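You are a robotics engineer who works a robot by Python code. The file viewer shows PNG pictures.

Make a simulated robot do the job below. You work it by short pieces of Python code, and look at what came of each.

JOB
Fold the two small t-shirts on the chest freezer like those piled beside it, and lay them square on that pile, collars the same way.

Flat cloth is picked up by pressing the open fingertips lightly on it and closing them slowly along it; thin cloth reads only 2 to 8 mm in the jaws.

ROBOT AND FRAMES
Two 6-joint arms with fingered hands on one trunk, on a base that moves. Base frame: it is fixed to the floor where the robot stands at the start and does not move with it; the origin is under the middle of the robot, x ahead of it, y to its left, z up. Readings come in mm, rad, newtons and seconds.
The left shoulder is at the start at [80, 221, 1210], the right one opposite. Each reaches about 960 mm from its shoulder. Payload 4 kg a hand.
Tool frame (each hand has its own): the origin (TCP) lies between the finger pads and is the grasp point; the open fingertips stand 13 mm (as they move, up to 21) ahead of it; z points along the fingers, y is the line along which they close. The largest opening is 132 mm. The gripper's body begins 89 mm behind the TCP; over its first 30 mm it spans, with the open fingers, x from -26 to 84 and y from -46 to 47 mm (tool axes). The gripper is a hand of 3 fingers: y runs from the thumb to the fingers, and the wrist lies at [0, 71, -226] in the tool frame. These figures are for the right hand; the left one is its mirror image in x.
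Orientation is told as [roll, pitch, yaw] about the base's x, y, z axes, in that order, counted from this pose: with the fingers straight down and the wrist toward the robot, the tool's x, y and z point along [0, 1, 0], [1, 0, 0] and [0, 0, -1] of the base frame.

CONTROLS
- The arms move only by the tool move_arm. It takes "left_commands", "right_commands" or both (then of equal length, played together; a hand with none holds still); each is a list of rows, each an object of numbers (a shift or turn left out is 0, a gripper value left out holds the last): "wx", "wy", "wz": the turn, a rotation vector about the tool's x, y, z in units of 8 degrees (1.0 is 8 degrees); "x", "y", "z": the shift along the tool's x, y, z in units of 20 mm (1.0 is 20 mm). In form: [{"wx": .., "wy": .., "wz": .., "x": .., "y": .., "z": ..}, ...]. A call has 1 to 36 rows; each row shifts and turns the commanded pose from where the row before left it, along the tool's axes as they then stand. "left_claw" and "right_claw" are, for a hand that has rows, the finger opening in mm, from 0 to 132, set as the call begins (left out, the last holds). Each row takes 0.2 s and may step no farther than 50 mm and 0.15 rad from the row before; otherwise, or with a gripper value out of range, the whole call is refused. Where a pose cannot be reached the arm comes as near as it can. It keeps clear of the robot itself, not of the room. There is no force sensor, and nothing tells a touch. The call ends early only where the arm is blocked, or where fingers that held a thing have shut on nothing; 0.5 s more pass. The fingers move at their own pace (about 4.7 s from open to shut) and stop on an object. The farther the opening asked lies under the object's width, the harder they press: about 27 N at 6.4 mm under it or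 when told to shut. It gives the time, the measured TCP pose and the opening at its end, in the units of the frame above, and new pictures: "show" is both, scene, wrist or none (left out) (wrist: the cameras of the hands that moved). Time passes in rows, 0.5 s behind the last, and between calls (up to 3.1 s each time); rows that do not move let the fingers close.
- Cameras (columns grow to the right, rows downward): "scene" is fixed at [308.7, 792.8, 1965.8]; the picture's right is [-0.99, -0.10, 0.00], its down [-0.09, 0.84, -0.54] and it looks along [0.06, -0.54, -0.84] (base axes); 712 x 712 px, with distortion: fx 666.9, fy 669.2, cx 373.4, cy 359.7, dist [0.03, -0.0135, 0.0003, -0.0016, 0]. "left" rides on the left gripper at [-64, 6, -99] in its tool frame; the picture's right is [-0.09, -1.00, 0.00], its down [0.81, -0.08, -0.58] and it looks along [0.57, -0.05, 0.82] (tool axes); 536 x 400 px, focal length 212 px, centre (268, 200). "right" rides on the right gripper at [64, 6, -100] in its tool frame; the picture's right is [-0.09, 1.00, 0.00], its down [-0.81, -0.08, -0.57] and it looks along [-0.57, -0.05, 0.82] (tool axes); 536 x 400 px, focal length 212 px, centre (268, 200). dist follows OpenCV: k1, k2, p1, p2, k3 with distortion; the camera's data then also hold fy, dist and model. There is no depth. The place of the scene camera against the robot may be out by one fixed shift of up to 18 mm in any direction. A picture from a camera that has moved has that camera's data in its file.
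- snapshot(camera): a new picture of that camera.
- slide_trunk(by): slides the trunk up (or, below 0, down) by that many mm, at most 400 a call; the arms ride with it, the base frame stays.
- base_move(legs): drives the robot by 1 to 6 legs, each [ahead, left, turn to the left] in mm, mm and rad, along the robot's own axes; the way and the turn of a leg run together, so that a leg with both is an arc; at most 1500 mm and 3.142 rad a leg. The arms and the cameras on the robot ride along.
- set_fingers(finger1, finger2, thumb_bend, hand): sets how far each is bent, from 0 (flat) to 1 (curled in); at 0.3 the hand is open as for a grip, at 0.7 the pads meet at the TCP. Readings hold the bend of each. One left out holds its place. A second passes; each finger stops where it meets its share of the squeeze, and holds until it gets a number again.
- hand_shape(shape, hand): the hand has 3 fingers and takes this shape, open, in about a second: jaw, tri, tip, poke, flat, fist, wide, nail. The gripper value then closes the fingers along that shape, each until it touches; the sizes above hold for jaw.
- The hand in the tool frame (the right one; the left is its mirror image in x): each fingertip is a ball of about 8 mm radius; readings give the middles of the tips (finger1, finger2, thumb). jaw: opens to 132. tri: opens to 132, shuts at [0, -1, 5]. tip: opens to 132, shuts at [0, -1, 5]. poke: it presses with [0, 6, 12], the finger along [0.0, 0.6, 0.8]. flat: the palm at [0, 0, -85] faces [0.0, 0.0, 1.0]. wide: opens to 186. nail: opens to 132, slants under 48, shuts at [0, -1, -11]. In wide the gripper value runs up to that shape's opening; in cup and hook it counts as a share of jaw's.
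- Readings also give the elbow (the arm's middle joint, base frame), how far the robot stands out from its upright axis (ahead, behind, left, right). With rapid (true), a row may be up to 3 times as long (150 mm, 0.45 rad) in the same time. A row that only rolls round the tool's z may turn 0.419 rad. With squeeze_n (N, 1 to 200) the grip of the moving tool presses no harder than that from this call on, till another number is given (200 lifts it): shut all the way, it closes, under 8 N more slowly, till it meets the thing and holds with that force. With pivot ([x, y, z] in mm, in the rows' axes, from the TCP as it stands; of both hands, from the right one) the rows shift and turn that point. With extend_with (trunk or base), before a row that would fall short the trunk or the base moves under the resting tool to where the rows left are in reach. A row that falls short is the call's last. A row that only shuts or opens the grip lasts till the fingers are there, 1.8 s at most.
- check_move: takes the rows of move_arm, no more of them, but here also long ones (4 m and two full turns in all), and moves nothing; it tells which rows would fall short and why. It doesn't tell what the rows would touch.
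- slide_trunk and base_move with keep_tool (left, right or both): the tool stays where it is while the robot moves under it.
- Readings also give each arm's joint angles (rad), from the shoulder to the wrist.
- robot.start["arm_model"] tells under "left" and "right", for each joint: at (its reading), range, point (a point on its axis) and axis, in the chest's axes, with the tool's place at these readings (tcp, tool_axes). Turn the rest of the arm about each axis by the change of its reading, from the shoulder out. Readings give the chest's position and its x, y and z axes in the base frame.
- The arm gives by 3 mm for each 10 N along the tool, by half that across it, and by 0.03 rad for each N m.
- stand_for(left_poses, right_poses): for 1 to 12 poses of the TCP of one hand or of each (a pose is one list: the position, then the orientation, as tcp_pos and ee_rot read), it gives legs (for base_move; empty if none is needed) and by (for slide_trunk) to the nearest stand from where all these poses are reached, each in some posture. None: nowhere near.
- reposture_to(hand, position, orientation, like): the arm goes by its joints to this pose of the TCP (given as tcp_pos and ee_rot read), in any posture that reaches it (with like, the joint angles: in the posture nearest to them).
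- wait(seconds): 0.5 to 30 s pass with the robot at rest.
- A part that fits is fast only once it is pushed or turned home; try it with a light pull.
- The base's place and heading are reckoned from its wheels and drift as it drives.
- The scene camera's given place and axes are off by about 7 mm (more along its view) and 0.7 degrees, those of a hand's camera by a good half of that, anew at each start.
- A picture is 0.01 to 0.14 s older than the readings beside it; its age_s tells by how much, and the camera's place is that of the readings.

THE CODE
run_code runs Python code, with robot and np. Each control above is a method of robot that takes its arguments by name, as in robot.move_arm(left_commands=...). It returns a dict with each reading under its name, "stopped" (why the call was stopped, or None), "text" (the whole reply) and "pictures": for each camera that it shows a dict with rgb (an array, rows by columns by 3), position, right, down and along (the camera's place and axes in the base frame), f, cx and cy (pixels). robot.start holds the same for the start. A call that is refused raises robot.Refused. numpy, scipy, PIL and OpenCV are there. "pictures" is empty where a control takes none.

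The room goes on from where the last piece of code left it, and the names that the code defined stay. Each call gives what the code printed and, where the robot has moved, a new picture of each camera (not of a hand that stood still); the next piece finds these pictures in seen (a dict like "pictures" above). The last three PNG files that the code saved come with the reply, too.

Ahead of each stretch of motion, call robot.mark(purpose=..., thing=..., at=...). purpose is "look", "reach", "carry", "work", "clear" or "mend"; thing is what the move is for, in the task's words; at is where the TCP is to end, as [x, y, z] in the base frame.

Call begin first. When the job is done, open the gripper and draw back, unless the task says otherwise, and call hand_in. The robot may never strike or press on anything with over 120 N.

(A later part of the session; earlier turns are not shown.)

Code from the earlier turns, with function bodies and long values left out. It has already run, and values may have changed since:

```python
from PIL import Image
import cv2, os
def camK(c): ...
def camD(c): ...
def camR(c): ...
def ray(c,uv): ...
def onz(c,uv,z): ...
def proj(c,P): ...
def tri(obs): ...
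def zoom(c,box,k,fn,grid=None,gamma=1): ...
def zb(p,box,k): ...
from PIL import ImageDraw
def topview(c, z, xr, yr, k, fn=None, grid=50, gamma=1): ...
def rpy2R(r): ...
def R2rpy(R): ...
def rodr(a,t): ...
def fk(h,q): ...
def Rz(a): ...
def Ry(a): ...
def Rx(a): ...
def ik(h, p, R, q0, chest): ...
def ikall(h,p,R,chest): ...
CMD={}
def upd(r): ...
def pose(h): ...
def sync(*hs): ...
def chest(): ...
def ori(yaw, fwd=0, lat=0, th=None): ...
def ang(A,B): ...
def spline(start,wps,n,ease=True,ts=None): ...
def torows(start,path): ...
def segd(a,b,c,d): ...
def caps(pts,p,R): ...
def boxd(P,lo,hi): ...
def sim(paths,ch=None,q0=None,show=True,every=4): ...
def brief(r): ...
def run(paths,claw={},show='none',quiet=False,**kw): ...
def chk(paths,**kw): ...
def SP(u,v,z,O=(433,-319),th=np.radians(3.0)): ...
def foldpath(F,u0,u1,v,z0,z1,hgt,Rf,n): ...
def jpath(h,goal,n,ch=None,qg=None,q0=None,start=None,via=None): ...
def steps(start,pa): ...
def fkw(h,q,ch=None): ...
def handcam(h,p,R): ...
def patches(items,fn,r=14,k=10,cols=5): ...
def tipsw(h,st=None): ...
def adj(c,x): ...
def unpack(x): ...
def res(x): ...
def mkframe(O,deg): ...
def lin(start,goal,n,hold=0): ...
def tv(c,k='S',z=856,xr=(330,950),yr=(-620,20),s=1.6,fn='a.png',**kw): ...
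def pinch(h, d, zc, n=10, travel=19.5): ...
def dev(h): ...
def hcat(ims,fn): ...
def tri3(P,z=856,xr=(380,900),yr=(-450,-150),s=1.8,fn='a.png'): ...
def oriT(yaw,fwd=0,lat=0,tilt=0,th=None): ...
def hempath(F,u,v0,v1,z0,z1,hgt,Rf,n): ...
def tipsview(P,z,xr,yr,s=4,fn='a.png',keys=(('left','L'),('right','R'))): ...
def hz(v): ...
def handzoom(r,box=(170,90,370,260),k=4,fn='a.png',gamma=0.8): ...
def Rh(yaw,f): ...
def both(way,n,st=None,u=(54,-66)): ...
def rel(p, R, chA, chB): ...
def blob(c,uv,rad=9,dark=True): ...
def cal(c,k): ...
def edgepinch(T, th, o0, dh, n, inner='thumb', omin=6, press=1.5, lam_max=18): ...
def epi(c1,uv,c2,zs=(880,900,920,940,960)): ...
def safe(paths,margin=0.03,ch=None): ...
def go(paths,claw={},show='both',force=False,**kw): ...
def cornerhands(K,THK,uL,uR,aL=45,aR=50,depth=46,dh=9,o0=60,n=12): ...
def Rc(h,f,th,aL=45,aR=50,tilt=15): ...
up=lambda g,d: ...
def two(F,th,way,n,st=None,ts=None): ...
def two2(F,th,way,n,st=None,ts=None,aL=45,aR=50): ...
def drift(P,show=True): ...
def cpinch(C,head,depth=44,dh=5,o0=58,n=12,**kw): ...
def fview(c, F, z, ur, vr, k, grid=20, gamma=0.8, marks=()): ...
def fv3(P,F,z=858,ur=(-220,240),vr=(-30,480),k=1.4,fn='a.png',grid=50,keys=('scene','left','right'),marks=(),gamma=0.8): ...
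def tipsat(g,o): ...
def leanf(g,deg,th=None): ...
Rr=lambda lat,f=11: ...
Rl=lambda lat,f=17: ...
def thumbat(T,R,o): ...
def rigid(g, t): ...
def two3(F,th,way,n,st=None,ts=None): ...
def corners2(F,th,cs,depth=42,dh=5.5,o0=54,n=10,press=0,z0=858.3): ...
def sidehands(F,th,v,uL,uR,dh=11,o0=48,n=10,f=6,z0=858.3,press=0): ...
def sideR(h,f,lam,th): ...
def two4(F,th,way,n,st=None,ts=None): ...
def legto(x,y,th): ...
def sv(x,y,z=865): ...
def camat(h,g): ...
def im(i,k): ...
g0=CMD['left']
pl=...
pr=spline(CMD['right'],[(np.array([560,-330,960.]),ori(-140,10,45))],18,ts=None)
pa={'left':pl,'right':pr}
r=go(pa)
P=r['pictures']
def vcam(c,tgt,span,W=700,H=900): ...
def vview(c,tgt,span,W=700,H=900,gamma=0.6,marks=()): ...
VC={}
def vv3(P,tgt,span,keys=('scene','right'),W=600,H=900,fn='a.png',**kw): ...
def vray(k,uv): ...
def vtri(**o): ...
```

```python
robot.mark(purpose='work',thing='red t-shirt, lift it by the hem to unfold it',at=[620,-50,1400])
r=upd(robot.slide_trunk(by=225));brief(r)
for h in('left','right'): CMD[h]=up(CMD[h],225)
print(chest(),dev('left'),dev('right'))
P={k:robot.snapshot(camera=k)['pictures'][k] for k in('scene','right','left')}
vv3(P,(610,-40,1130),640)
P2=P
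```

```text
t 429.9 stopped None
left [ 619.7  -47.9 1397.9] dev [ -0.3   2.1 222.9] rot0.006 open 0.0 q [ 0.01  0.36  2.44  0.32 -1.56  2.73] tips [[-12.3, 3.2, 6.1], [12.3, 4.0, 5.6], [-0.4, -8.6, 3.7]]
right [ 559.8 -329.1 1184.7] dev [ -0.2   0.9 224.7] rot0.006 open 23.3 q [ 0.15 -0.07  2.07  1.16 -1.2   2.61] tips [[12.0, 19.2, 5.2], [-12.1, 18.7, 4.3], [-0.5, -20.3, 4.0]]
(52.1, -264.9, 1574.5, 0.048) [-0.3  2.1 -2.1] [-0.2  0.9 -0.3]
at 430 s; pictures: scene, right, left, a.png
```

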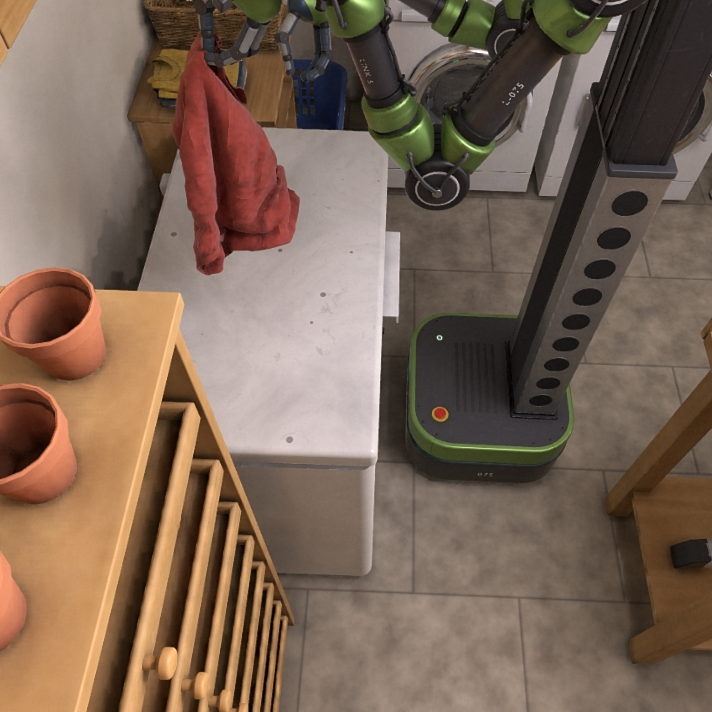

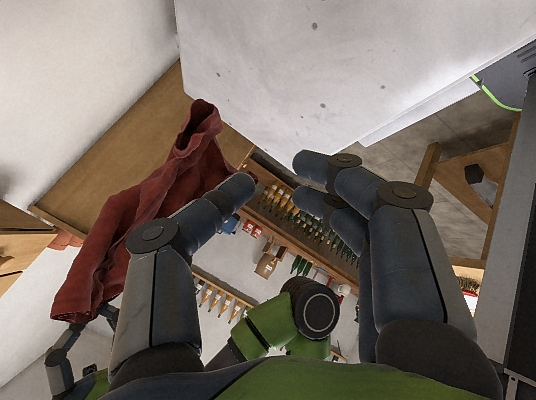

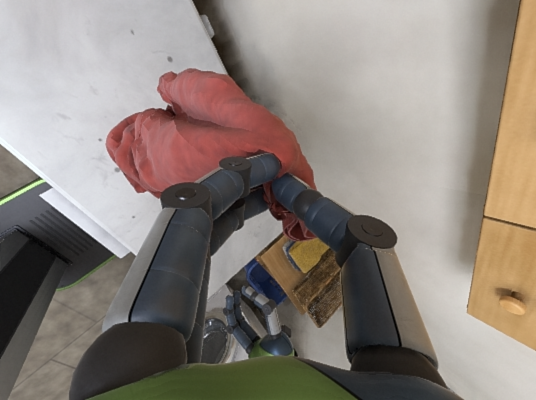

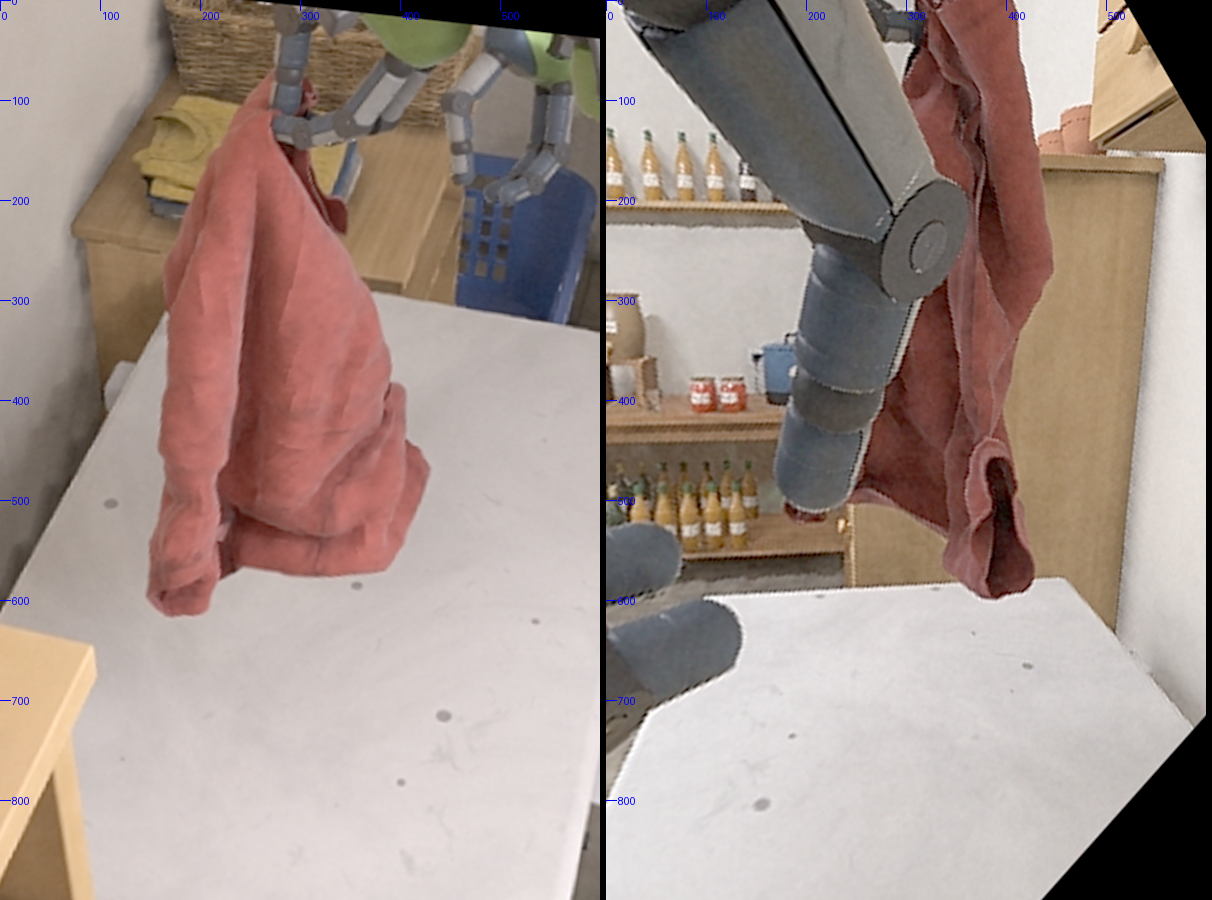

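```python
gr=(np.array([610,-255,1235.]),ori(-105,8,80))
c=camat('right',gr);print(c['position'].round(),proj(c,[[620,-50,1400],[600,-70,1250],[640,-60,1030],[500,-20,1080]]).round().tolist())
pa={'right':spline(CMD['right'],[gr],9)}
sim(pa,every=4);print(safe(pa))
```

```text
[ 662. -362. 1232.] [[138.0, 167.0], [241.0, 144.0], [390.0, 48.0], [353.0, 155.0]]
 0 | r [ 564 -325 1189] q[ 0.15 -0.06  2.03  1.24 -1.18  2.55] e0 dq0.07 freezer351  self301 
 4 | r [ 589 -287 1214] q[ 0.12  0.01  1.8   1.71 -1.17  2.15] e0 dq0.13 freezer330  self264 
 8 | r [ 610 -255 1235] q[ 0.06  0.14  1.53  2.07 -1.31  1.81] e0 dq0.05 freezer301  self224 
True
at 430 s; pictures: none, as the robot has not moved
```

```python
robot.mark(purpose='reach',thing='red t-shirt, second hem corner',at=[610,-255,1235])
r=go(pa);P=r['pictures'];P['left']=robot.snapshot(camera='left')['pictures']['left']
vv3(P,(600,-40,1210),460,W=700,H=1100);P3=P
```

```text
t 432.4 stopped None
left [ 619.8  -47.2 1399.1] dev [-0.2  2.8 -0.9] rot0.006 open 0.0 q [ 0.01  0.37  2.45  0.33 -1.57  2.73] tips [[-12.3, 3.2, 6.1], [12.3, 4.0, 5.6], [-0.4, -8.6, 3.7]]
right [ 610.  -254.1 1235.5] dev [0.  0.9 0.5] rot0.004 open 23.3 q [ 0.06  0.13  1.55  2.06 -1.3   1.82] tips [[12.0, 19.2, 5.2], [-12.1, 18.7, 4.3], [-0.5, -20.3, 4.0]]
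at 432 s; pictures: scene, right, a.png
```

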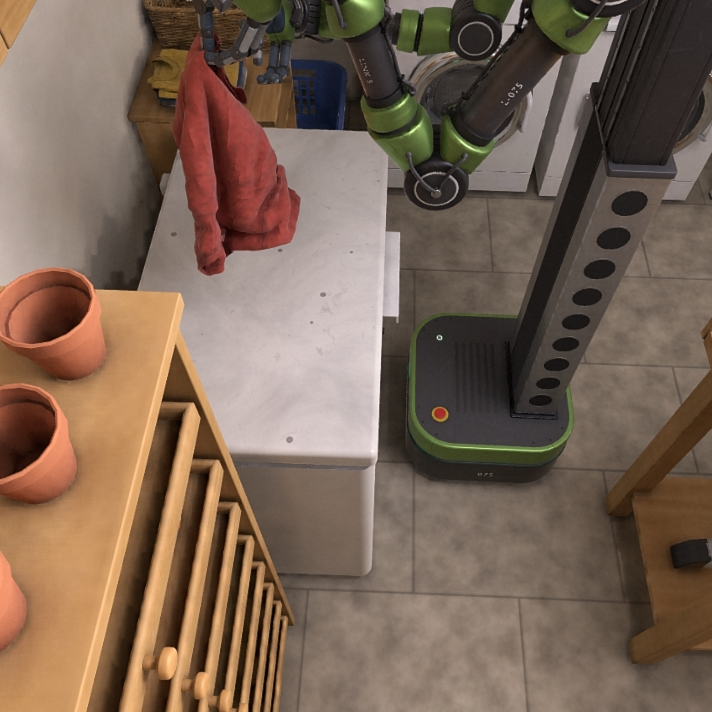

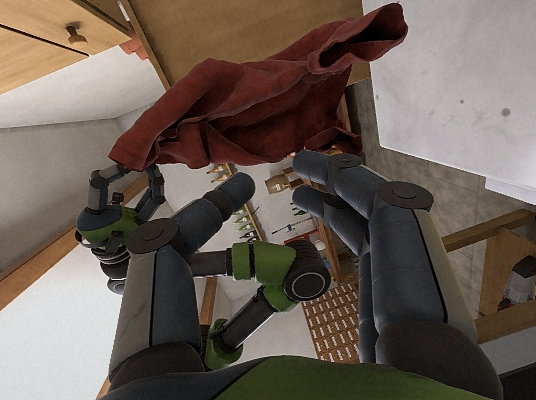

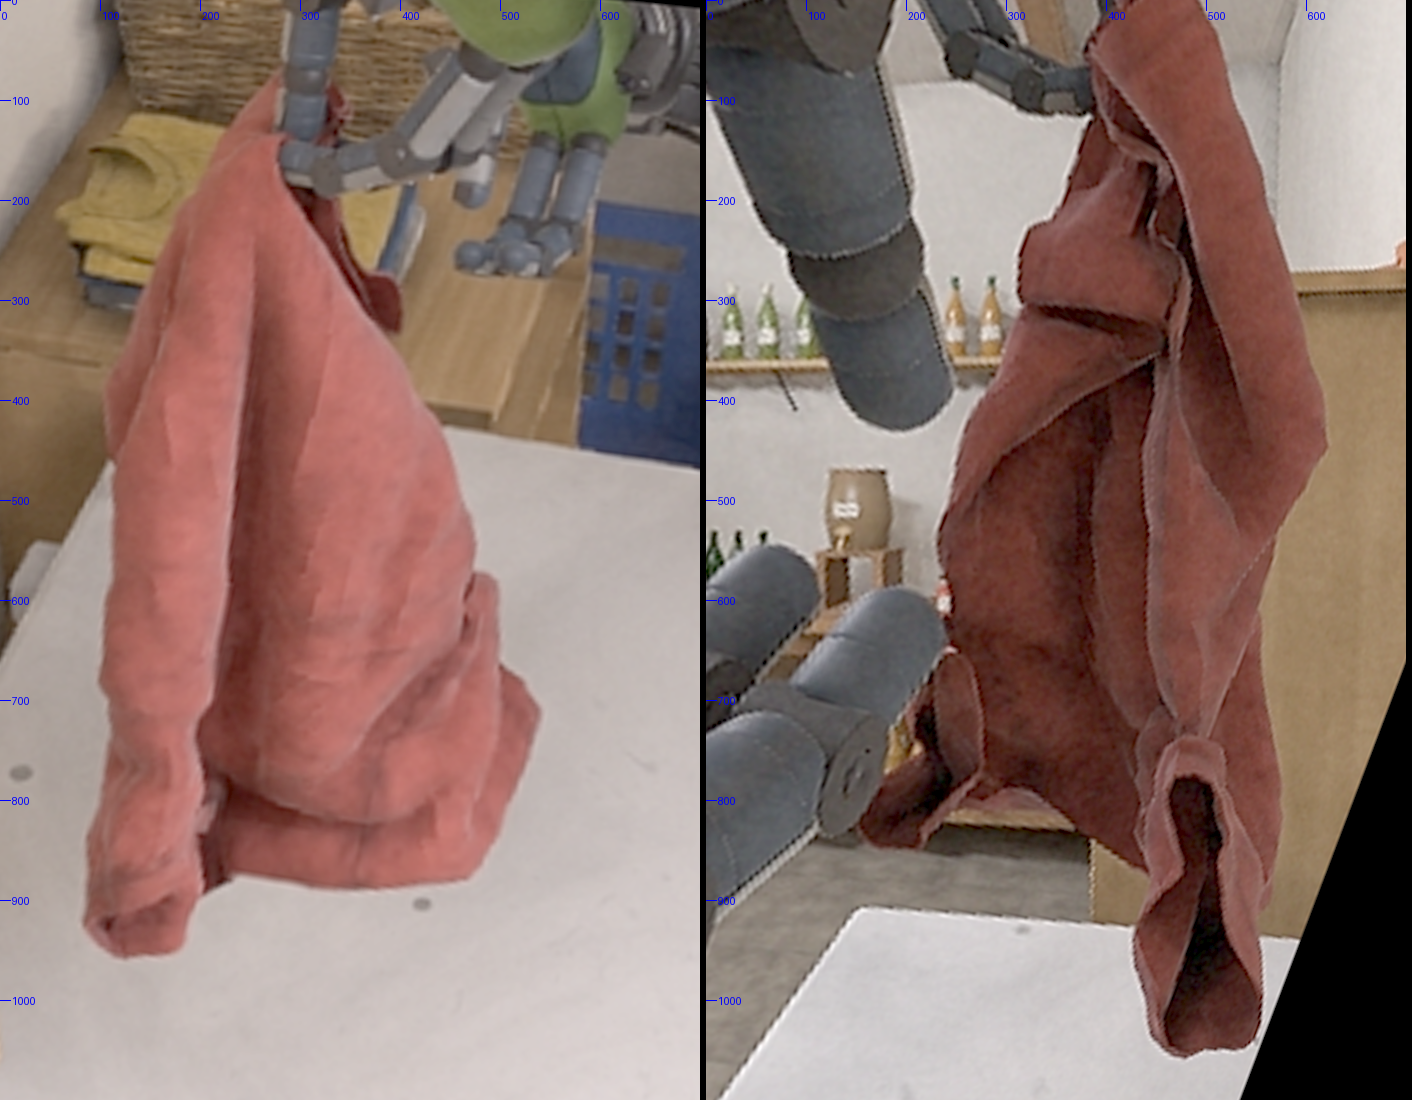

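```python
print(vtri(scene=(135,955),right=(490,1052)),vtri(scene=(170,700),right=(480,740)),vtri(scene=(540,710),right=(160,830)),vtri(scene=(485,575),right=(245,650)),vtri(scene=(400,310),right=(315,280)),vtri(scene=(107,420),right=(620,440)))
c=cal(P3['right'],'R')
hcat([vview(c,(615,-60,1320),230,700,900,gamma=0.5)[0],vview(c,(590,-50,1100),230,900,900,gamma=0.5)[0]],'a.png')
zoom(P3['left'],(90,50,340,260),4.4,'b.png',gamma=0.7)
```

```text
(array([675.,   5., 969.]), [15.5, 15.5]) (array([ 663.,  -10., 1126.]), [9.6, 9.6]) (array([ 528.,  -82., 1102.]), [3.4, 3.4]) (array([ 560.,  -80., 1174.]), [7.1, 7.1]) (array([ 592.,  -75., 1312.]), [1.3, 1.3]) (array([ 707.,  -37., 1254.]), [0.7, 0.7])
at 432 s; pictures: a.png, b.png
```

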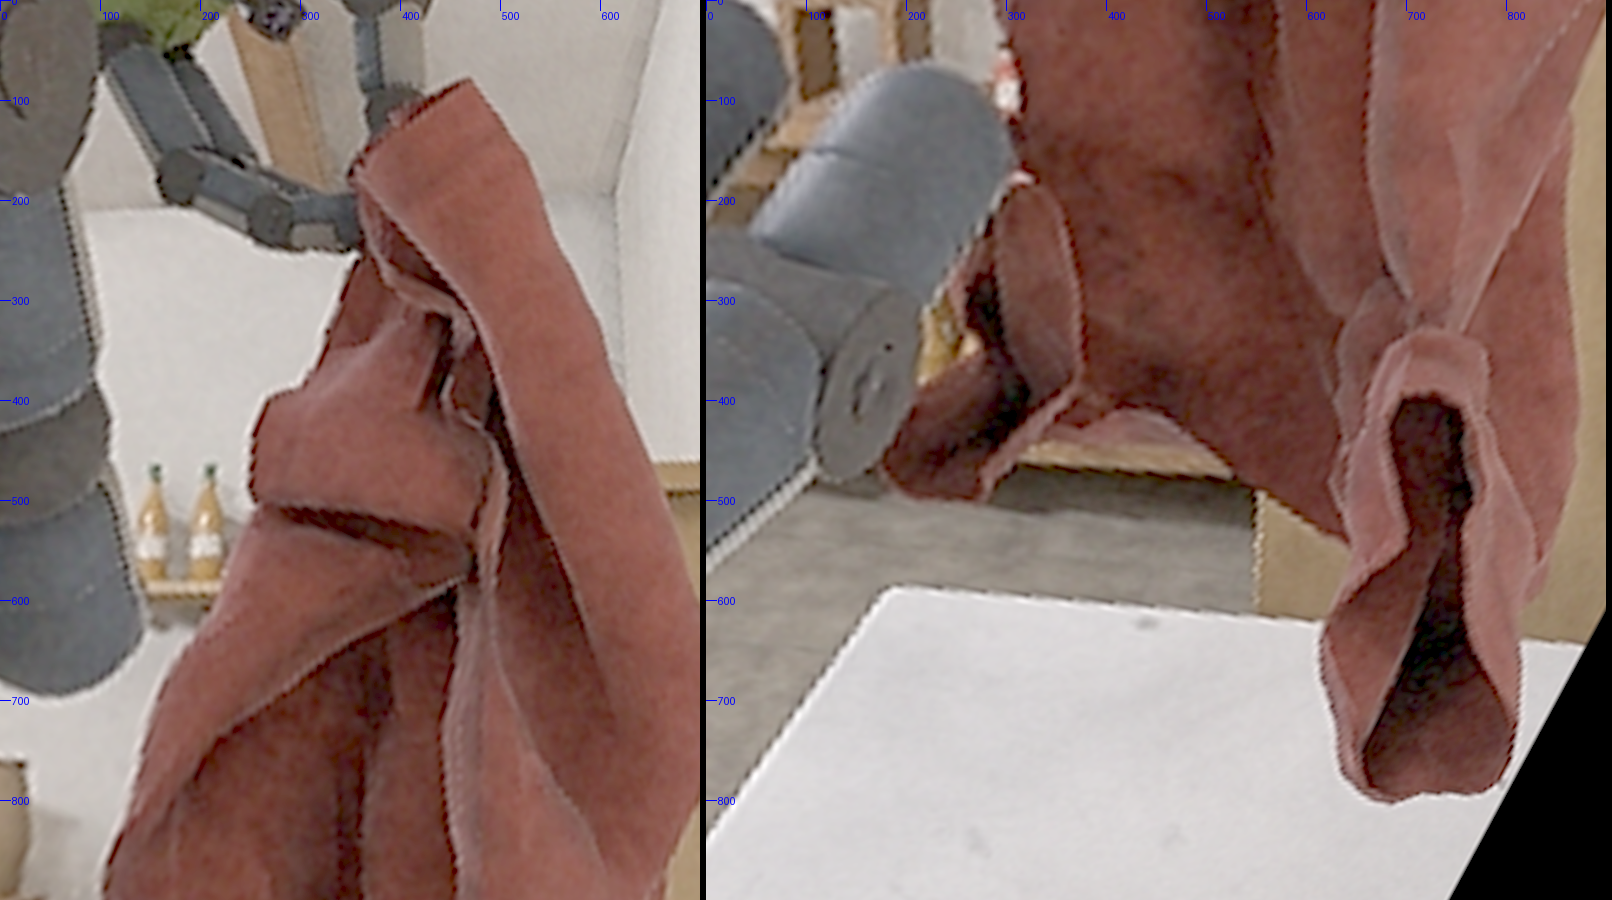

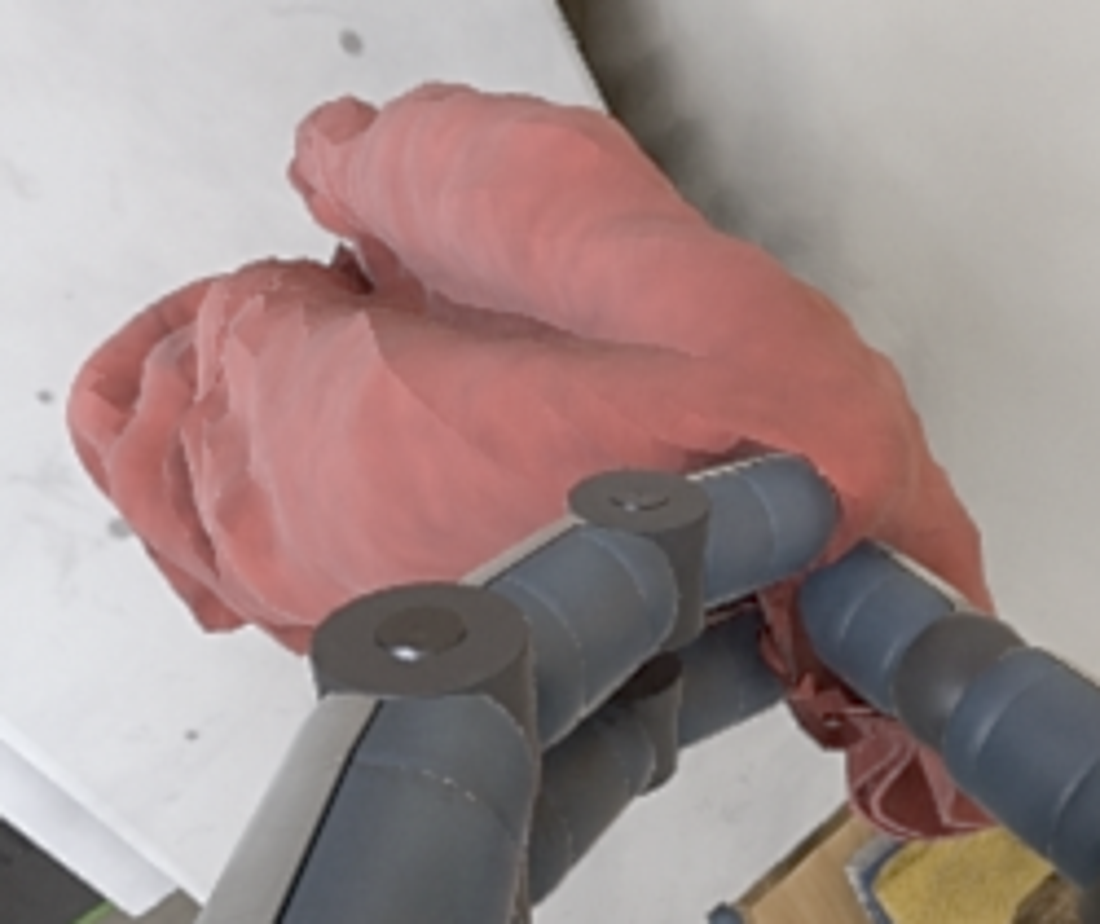

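```python
def avg(k,n=6):
    cs=[robot.snapshot(camera=k)['pictures'][k] for i in range(n)];c=dict(cs[0]);c['rgb']=np.mean([x['rgb'] for x in cs],0).round().astype(np.uint8);return c
PA={k:avg(k) for k in('scene','left','right')}
hcat([vview(cal(PA['scene'],'S'),(610,-10,1090),240,900,800,gamma=0.6)[0],vview(cal(PA['scene'],'S'),(615,-60,1350),180,600,800,gamma=0.5)[0]],'a.png')
hcat([vview(cal(PA['right'],'R'),(625,-70,1335),170,800,900,gamma=0.45)[0],vview(cal(P2['right'],'R'),(625,-70,1335),170,600,900,gamma=0.45)[0]],'b.png')
zoom(PA['left'],(240,160,330,250),10,'c.png',gamma=0.6)
```

```text
at 432 s; pictures: a.png, b.png, c.png
```

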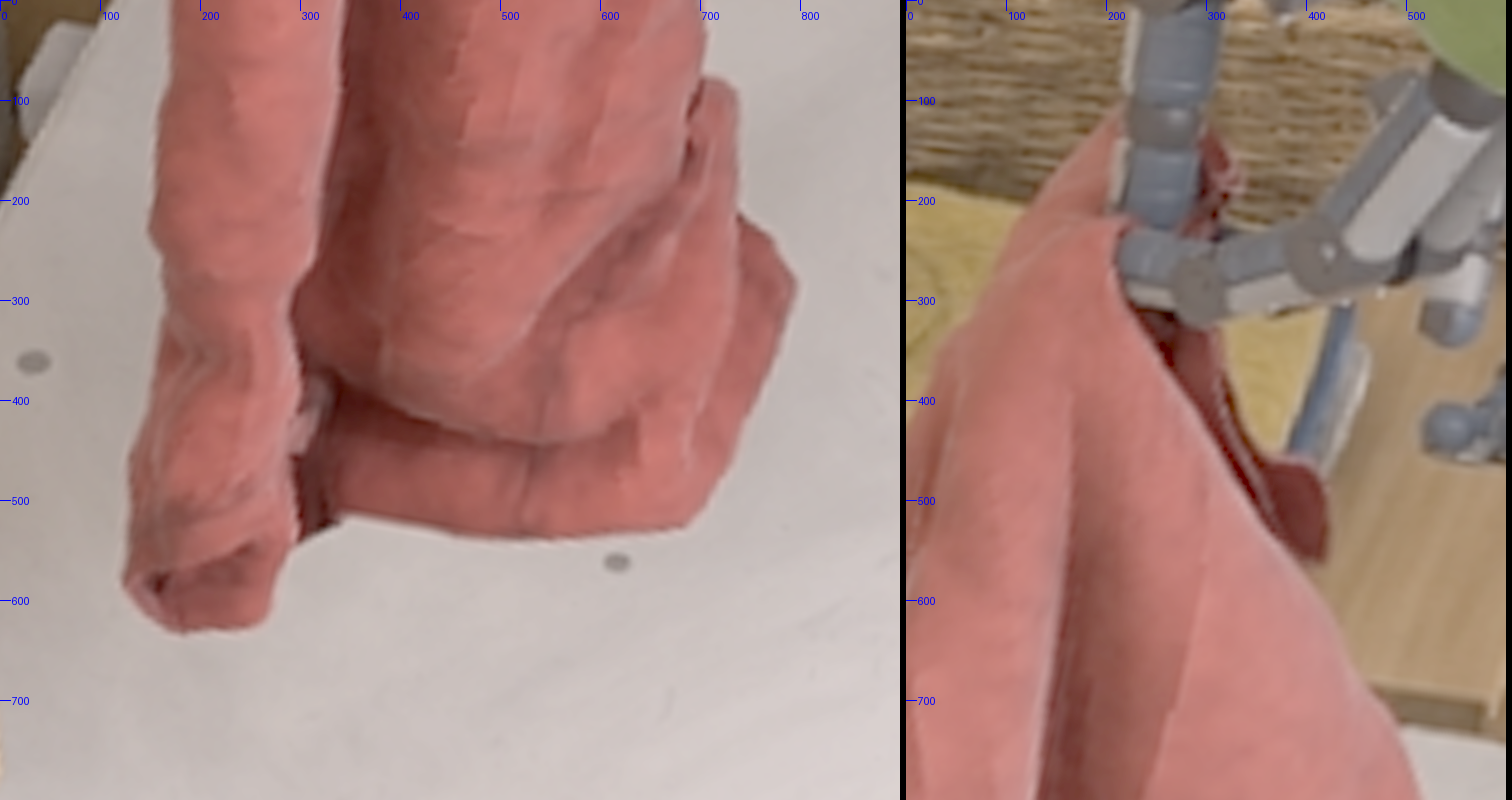

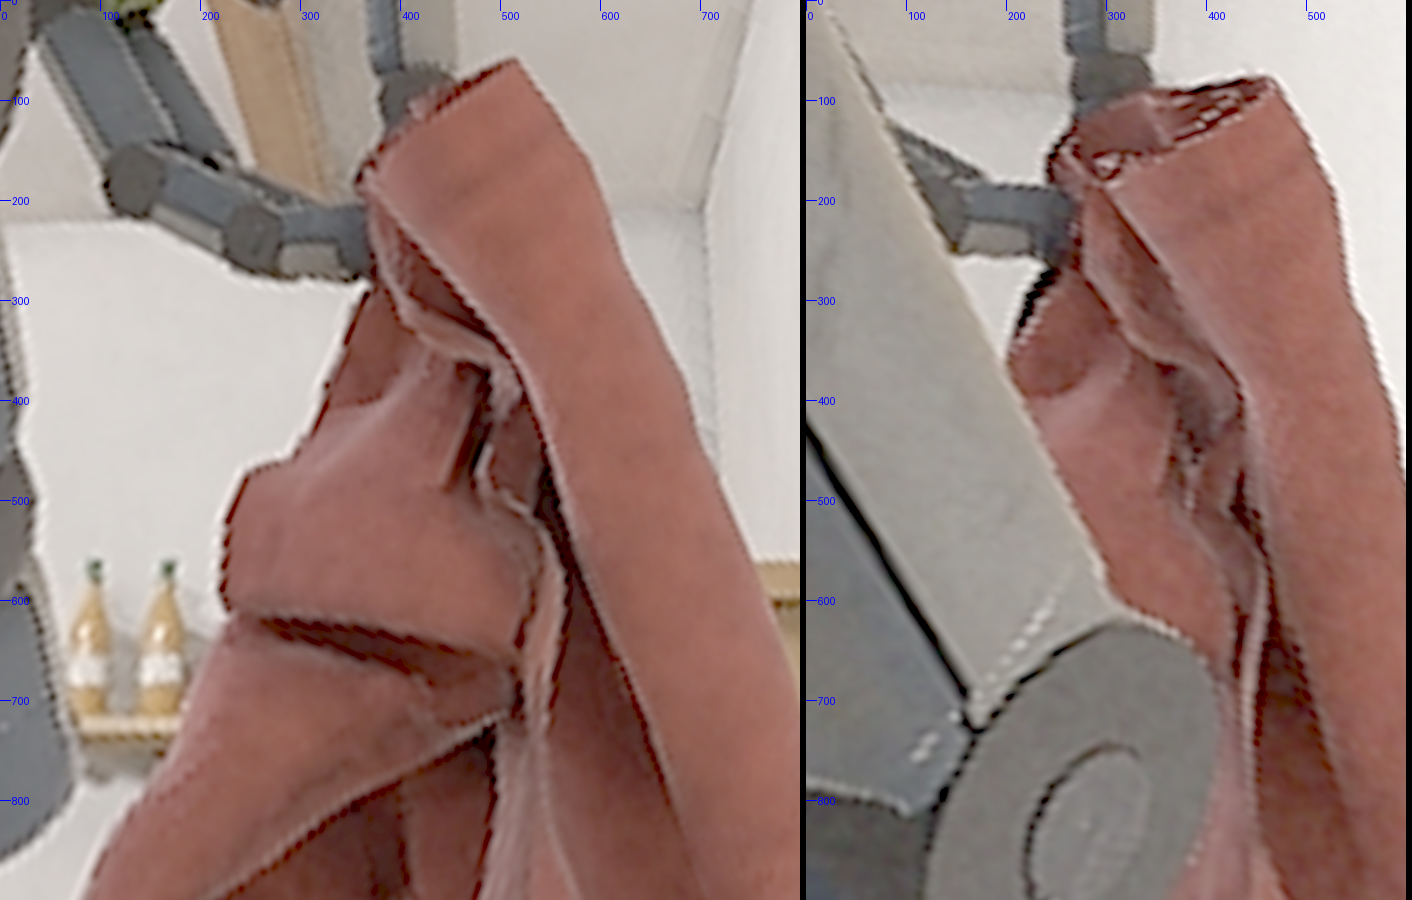

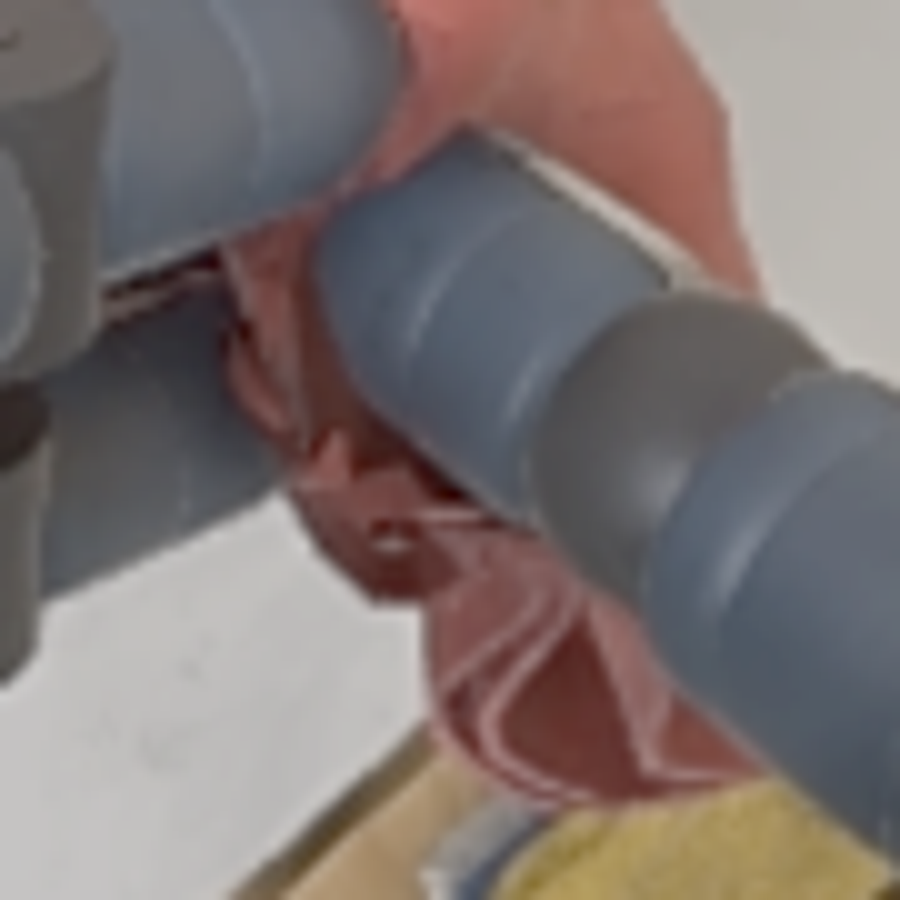

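```python
def enh(im,lo=2,hi=98):
    a=np.asarray(im).astype(float);m=(a[...,0]-a[...,1]>20);g=a.mean(2);l,h_=np.percentile(g[m],[lo,hi]);g=np.clip((g-l)/(h_-l),0,1)*255
    return Image.fromarray(g.astype(np.uint8)).convert('RGB')
a=Image.fromarray(PA['left']['rgb']).crop((95,55,255,205)).resize((960,900),Image.BICUBIC)
hcat([enh(a)],'a.png')
hcat([enh(vview(cal(PA['right'],'R'),(640,-50,1085),190,700,900,gamma=0.6)[0]),enh(vview(cal(PA['scene'],'S'),(610,-10,1110),280,900,900,gamma=0.8)[0])],'b.png')
hcat([im(121,'left').resize((804,600),Image.BICUBIC),im(99,'left').resize((804,600),Image.BICUBIC)],'c.png')
```

```text
at 432 s; pictures: a.png, b.png, c.png
```

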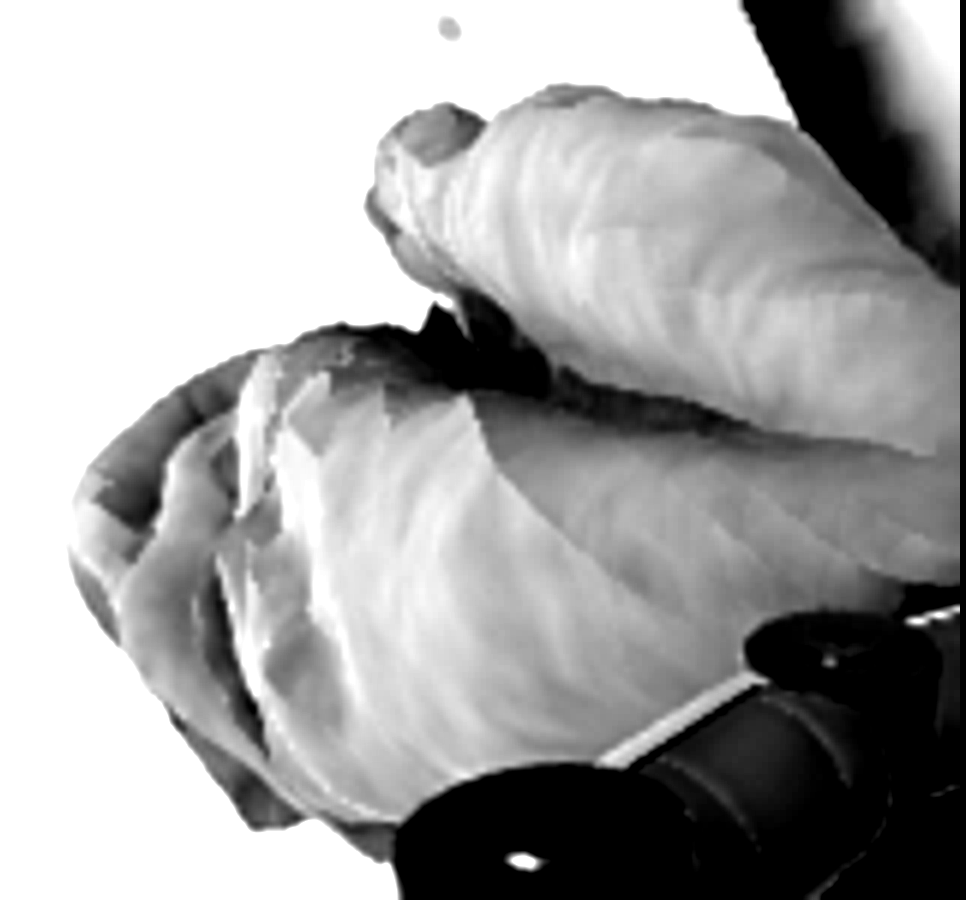

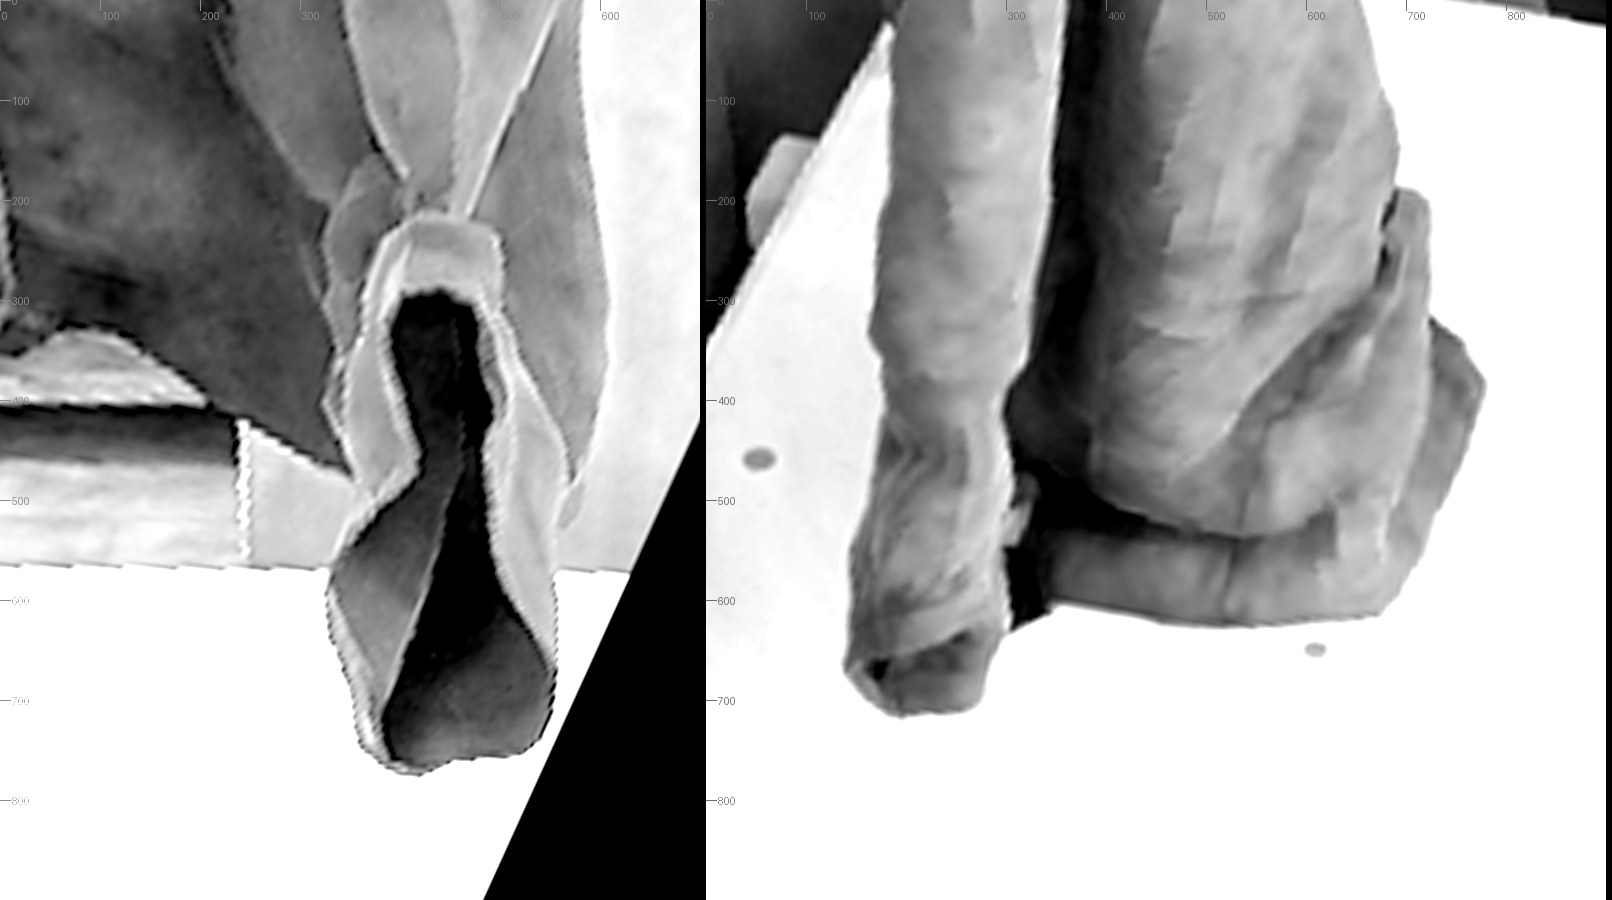

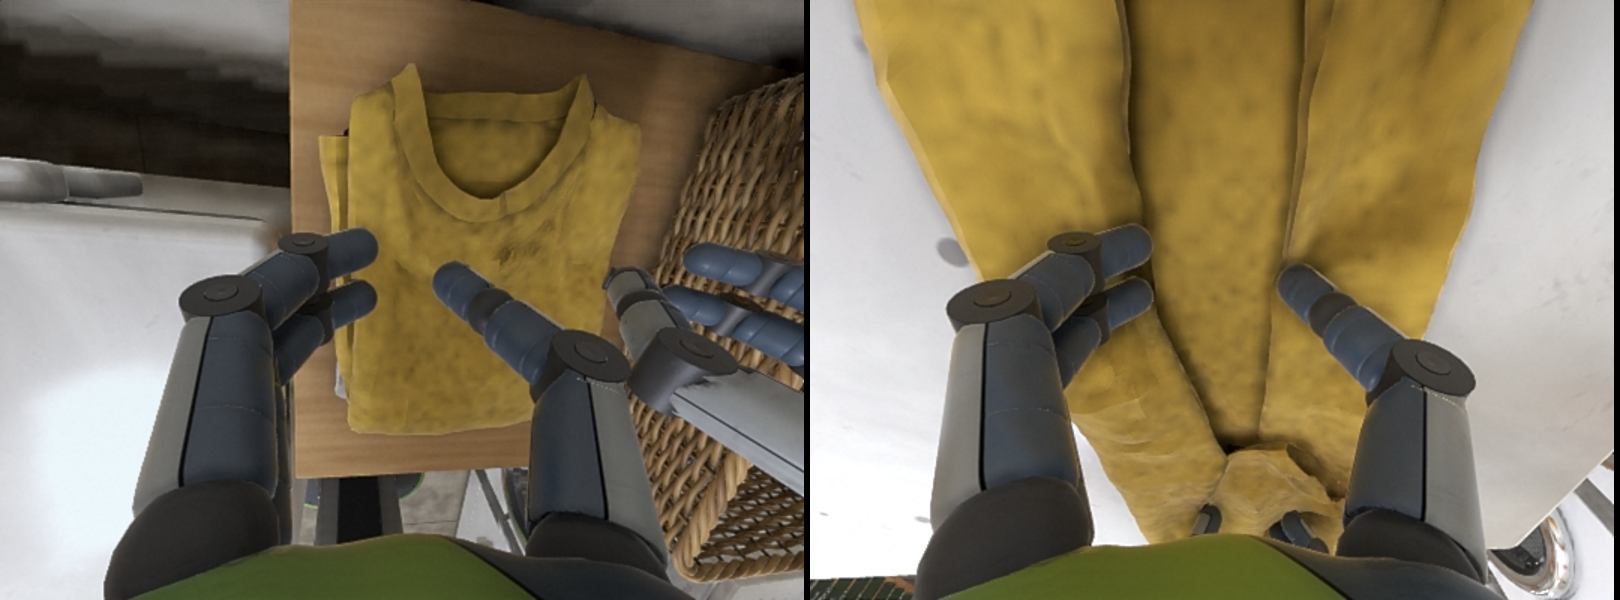

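```python
cL=cal(PA['left'],'L');cS=cal(PA['scene'],'S');cR=cal(PA['right'],'R');cR2=cal(P2['right'],'R')
def vr(v,uv):
    d=v['along']+((uv[0]-v['cx'])*v['right']+(uv[1]-v['cy'])*v['down'])/v['f'];return v['position'],d/np.linalg.norm(d)
def rtri(rs):
    A=np.zeros((3,3));b=np.zeros(3)
    for p,d in rs: d=d/np.linalg.norm(d);M=np.eye(3)-np.outer(d,d);A+=M;b+=M@p
    X=np.linalg.solve(A,b);return X.round(),[round(float(np.linalg.norm(np.cross(X-p,d/np.linalg.norm(d)))),1) for p,d in rs]
vS=vcam(cS,(610,-10,1110),280,900,900);Lp=lambda x,y:ray(cL,(95+x/6-.5,55+y/6-.5))
for nm,a,b in[('shoulder',(195,400),(522,590)),('roll corner',(75,500),(670,605)),('cuff2 top',(255,828),(780,385)),('neck',(435,303),(305,632)),('tube bottom',(440,105),(200,715))]:
    print(nm,rtri([Lp(*a),vr(vS,b)]))
v1=vcam(cR,(625,-70,1335),170,800,900);v2=vcam(cR2,(625,-70,1335),170,600,900);vS2=vcam(cS,(615,-60,1350),180,600,800)
print('R1',rtri([vr(v1,(515,60)),vr(v2,(462,80)),ray(cL,(240+78,160+78))]))
print('c1',rtri([vr(v1,(368,182)),vr(v2,(303,187)),ray(cL,(240+43,160+70))]))
print('flap',rtri([vr(v1,(228,605)),vr(vS2,(420,560))]),rtri([vr(v1,(245,475)),vr(vS2,(410,470))]))
v3=vcam(cR,(640,-50,1085),190,700,900);v4=vcam(cR2,(610,-40,1130),640,600,900)
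print('cuff1 top',rtri([vr(v3,(400,775)),vr(v4,(382,598))]),'bottom',rtri([vr(v3,(435,292)),vr(v4,(392,458))]))
```

```text
shoulder (array([ 578.,   19., 1087.]), [2.4, 2.4])
roll corner (array([ 537.,    9., 1085.]), [6.0, 6.0])
cuff2 top (array([ 525.,  -78., 1105.]), [1.9, 1.9])
neck (array([ 652.,   17., 1038.]), [2.2, 2.2])
tube bottom (array([ 677.,   61., 1038.]), [9.0, 9.0])
R1 (array([ 649., -122., 1386.]), [2.2, 1.5, 1.0])
c1 (array([ 623.,  -96., 1378.]), [0.9, 0.8, 1.6])
flap (array([ 591.,  -68., 1306.]), [1.8, 1.8]) (array([ 593.,  -67., 1332.]), [1.8, 1.8])
cuff1 top (array([ 654., -127., 1059.]), [0.0, 0.0]) bottom (array([ 659., -116., 1144.]), [1.3, 1.3])
at 432 s; pictures: none, as the robot has not moved
```

```python
print('seam',rtri([vr(v1,(520,370)),vr(v2,(435,388))]),'crest',rtri([vr(v1,(590,165)),vr(v2,(527,190))]))
def Rzy(z,y):
    z=np.array(z,float);z/=np.linalg.norm(z);y=np.array(y,float);y-=z*(y@z);y/=np.linalg.norm(y);return np.column_stack([np.cross(y,z),y,z])
Rg=Rzy((-0.17,0.87,-0.46),(-0.70,-0.42,-0.56));Tg=np.array([645,-98,1371.])
gpre=(Tg-55*Rg[:,2],Rg)
pa={'right':spline(CMD['right'],[gpre],10)}
sim(pa,every=3);print(safe(pa));sim({'right':[(Tg,Rg)]})
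print(tipsat((Tg,Rg),44).round(),tipsat(pose('left'),0).round())
```

```text
seam (array([ 649.,  -85., 1344.]), [0.5, 0.5]) crest (array([ 663., -103., 1375.]), [0.2, 0.2])
 0 | r [ 613 -248 1245] q[ 0.05  0.15  1.57  2.02 -1.26  1.88] e0 dq0.07 freezer317  self215 
 3 | r [ 627 -214 1295] q[-0.03  0.22  1.71  1.76 -1.11  2.29] e0 dq0.16 freezer320  self158 
 6 | r [ 643 -174 1356] q[-0.11  0.39  1.76  1.41 -1.08  2.8 ] e0 dq0.16 freezer331  self96 
 8 | r [ 652 -153 1386] q[-0.15  0.5   1.72  1.27 -1.13  3.  ] e3 dq0.07 freezer348  self71 !!
 9 | r [ 654 -146 1396] q[-0.16  0.54  1.68  1.28 -1.15  3.  ] e12 dq0.04 wall354  self65 !!
right row 8 e3.2 [-0.15  0.5   1.72  1.27 -1.13  3.  ]
False
 0 | r [ 645  -98 1371] q[-0.26  0.51  1.66  1.21 -1.06  3.  ] e7 dq1.18 freezer350  self25 !!
[[ 631. -109. 1344.]
 [ 615. -104. 1360.]
 [ 666.  -81. 1386.]] [[ 613.  -54. 1388.]
 [ 621.  -33. 1394.]
 [ 628.  -51. 1400.]]
at 432 s; pictures: none, as the robot has not moved
```

```python
Rg=Rzy((-0.12,0.89,-0.42),(-0.60,-0.40,-0.69));Tg=np.array([646,-97,1372.])
gpre=(Tg-55*Rg[:,2],Rg)
pa={'right':spline(CMD['right'],[gpre],10)}
q=sim(pa,every=3);print(safe(pa));sim({'right':[(Tg,Rg)]},q0=q)
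print(tipsat((Tg,Rg),44).round(),Rg.round(2))
```

```text
0 | r [ 613 -248 1245] q[ 0.05  0.15  1.57  2.03 -1.27  1.87] e0 dq0.05 freezer316  self215 
 3 | r [ 626 -215 1295] q[-0.03  0.22  1.69  1.82 -1.13  2.2 ] e0 dq0.13 freezer320  self159 
 6 | r [ 642 -174 1355] q[-0.11  0.37  1.74  1.53 -1.07  2.62] e0 dq0.13 freezer328  self97 
 9 | r [ 653 -146 1395] q[-0.16  0.5   1.72  1.34 -1.1   2.88] e0 dq0.06 freezer347  self64 
True
 0 | r [ 646  -97 1372] q[-0.26  0.48  1.67  1.31 -1.01  2.83] e0 dq0.10 freezer345  self24 
[[ 637. -107. 1342.]
 [ 618. -103. 1356.]
 [ 664.  -81. 1391.]] [[ 0.79 -0.6  -0.12]
 [-0.17 -0.41  0.9 ]
 [-0.59 -0.69 -0.42]]
at 432 s; pictures: none, as the robot has not moved
```

```python
robot.mark(purpose='reach',thing='red t-shirt, hem corner',at=Tg.tolist())
r=go(pa,{'right':44});P=r['pictures'];P['left']=robot.snapshot(camera='left')['pictures']['left'];P4=P
def mk(c,pts,box,k,gamma=0.6,rad=None):
    a=(255*(c['rgb']/255.)**gamma).astype(np.uint8);im=Image.fromarray(a).crop(box).resize((int((box[2]-box[0])*k),int((box[3]-box[1])*k)),Image.BICUBIC);d=ImageDraw.Draw(im)
    for u in range((box[0]//20+1)*20,box[2],20): x=(u+.5-box[0])*k;d.line([(x,0),(x,8)],fill=(0,255,255));d.text((x+2,8),str(u),fill=(0,255,255))
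    for v in range((box[1]//20+1)*20,box[3],20): y=(v+.5-box[1])*k;d.line([(0,y),(8,y)],fill=(0,255,255));d.text((10,y-5),str(v),fill=(0,255,255))
    if len(pts):
        for p_,uv in zip(pts,proj(c,pts)):
            x,y=(uv+.5-box[:2])*k;rr=(rad or 2)*camK(c)[0,0]/((np.array(p_)-c['position'])@c['along'])*k;d.ellipse([x-rr,y-rr,x+rr,y+rr],outline=(0,255,0))
    return im
tp=tipsat((Tg,Rg),44)
hcat([mk(cal(P['right'],'R'),tp,(160,40,380,260),3.6,rad=8),mk(cal(P['left'],'L'),tp,(200,130,380,310),4.4,rad=8)],'a.png')
```

```text
t 435.1 stopped None
left [ 619.7  -47.2 1399. ] dev [-0.3  2.8 -1. ] rot0.007 open 0.0 q [ 0.01  0.36  2.45  0.32 -1.57  2.73] tips [[-12.3, 3.2, 6.1], [12.3, 4.0, 5.6], [-0.4, -8.6, 3.7]]
right [ 652.8 -145.1 1395.6] dev [0.14 1.27 0.3 ] rot0.005 open 44.0 q [-0.16  0.5   1.74  1.34 -1.1   2.89] tips [[12.3, 30.2, 4.9], [-12.2, 29.2, 4.9], [-0.6, -30.3, 4.2]]
at 435 s; pictures: scene, right, a.png
```

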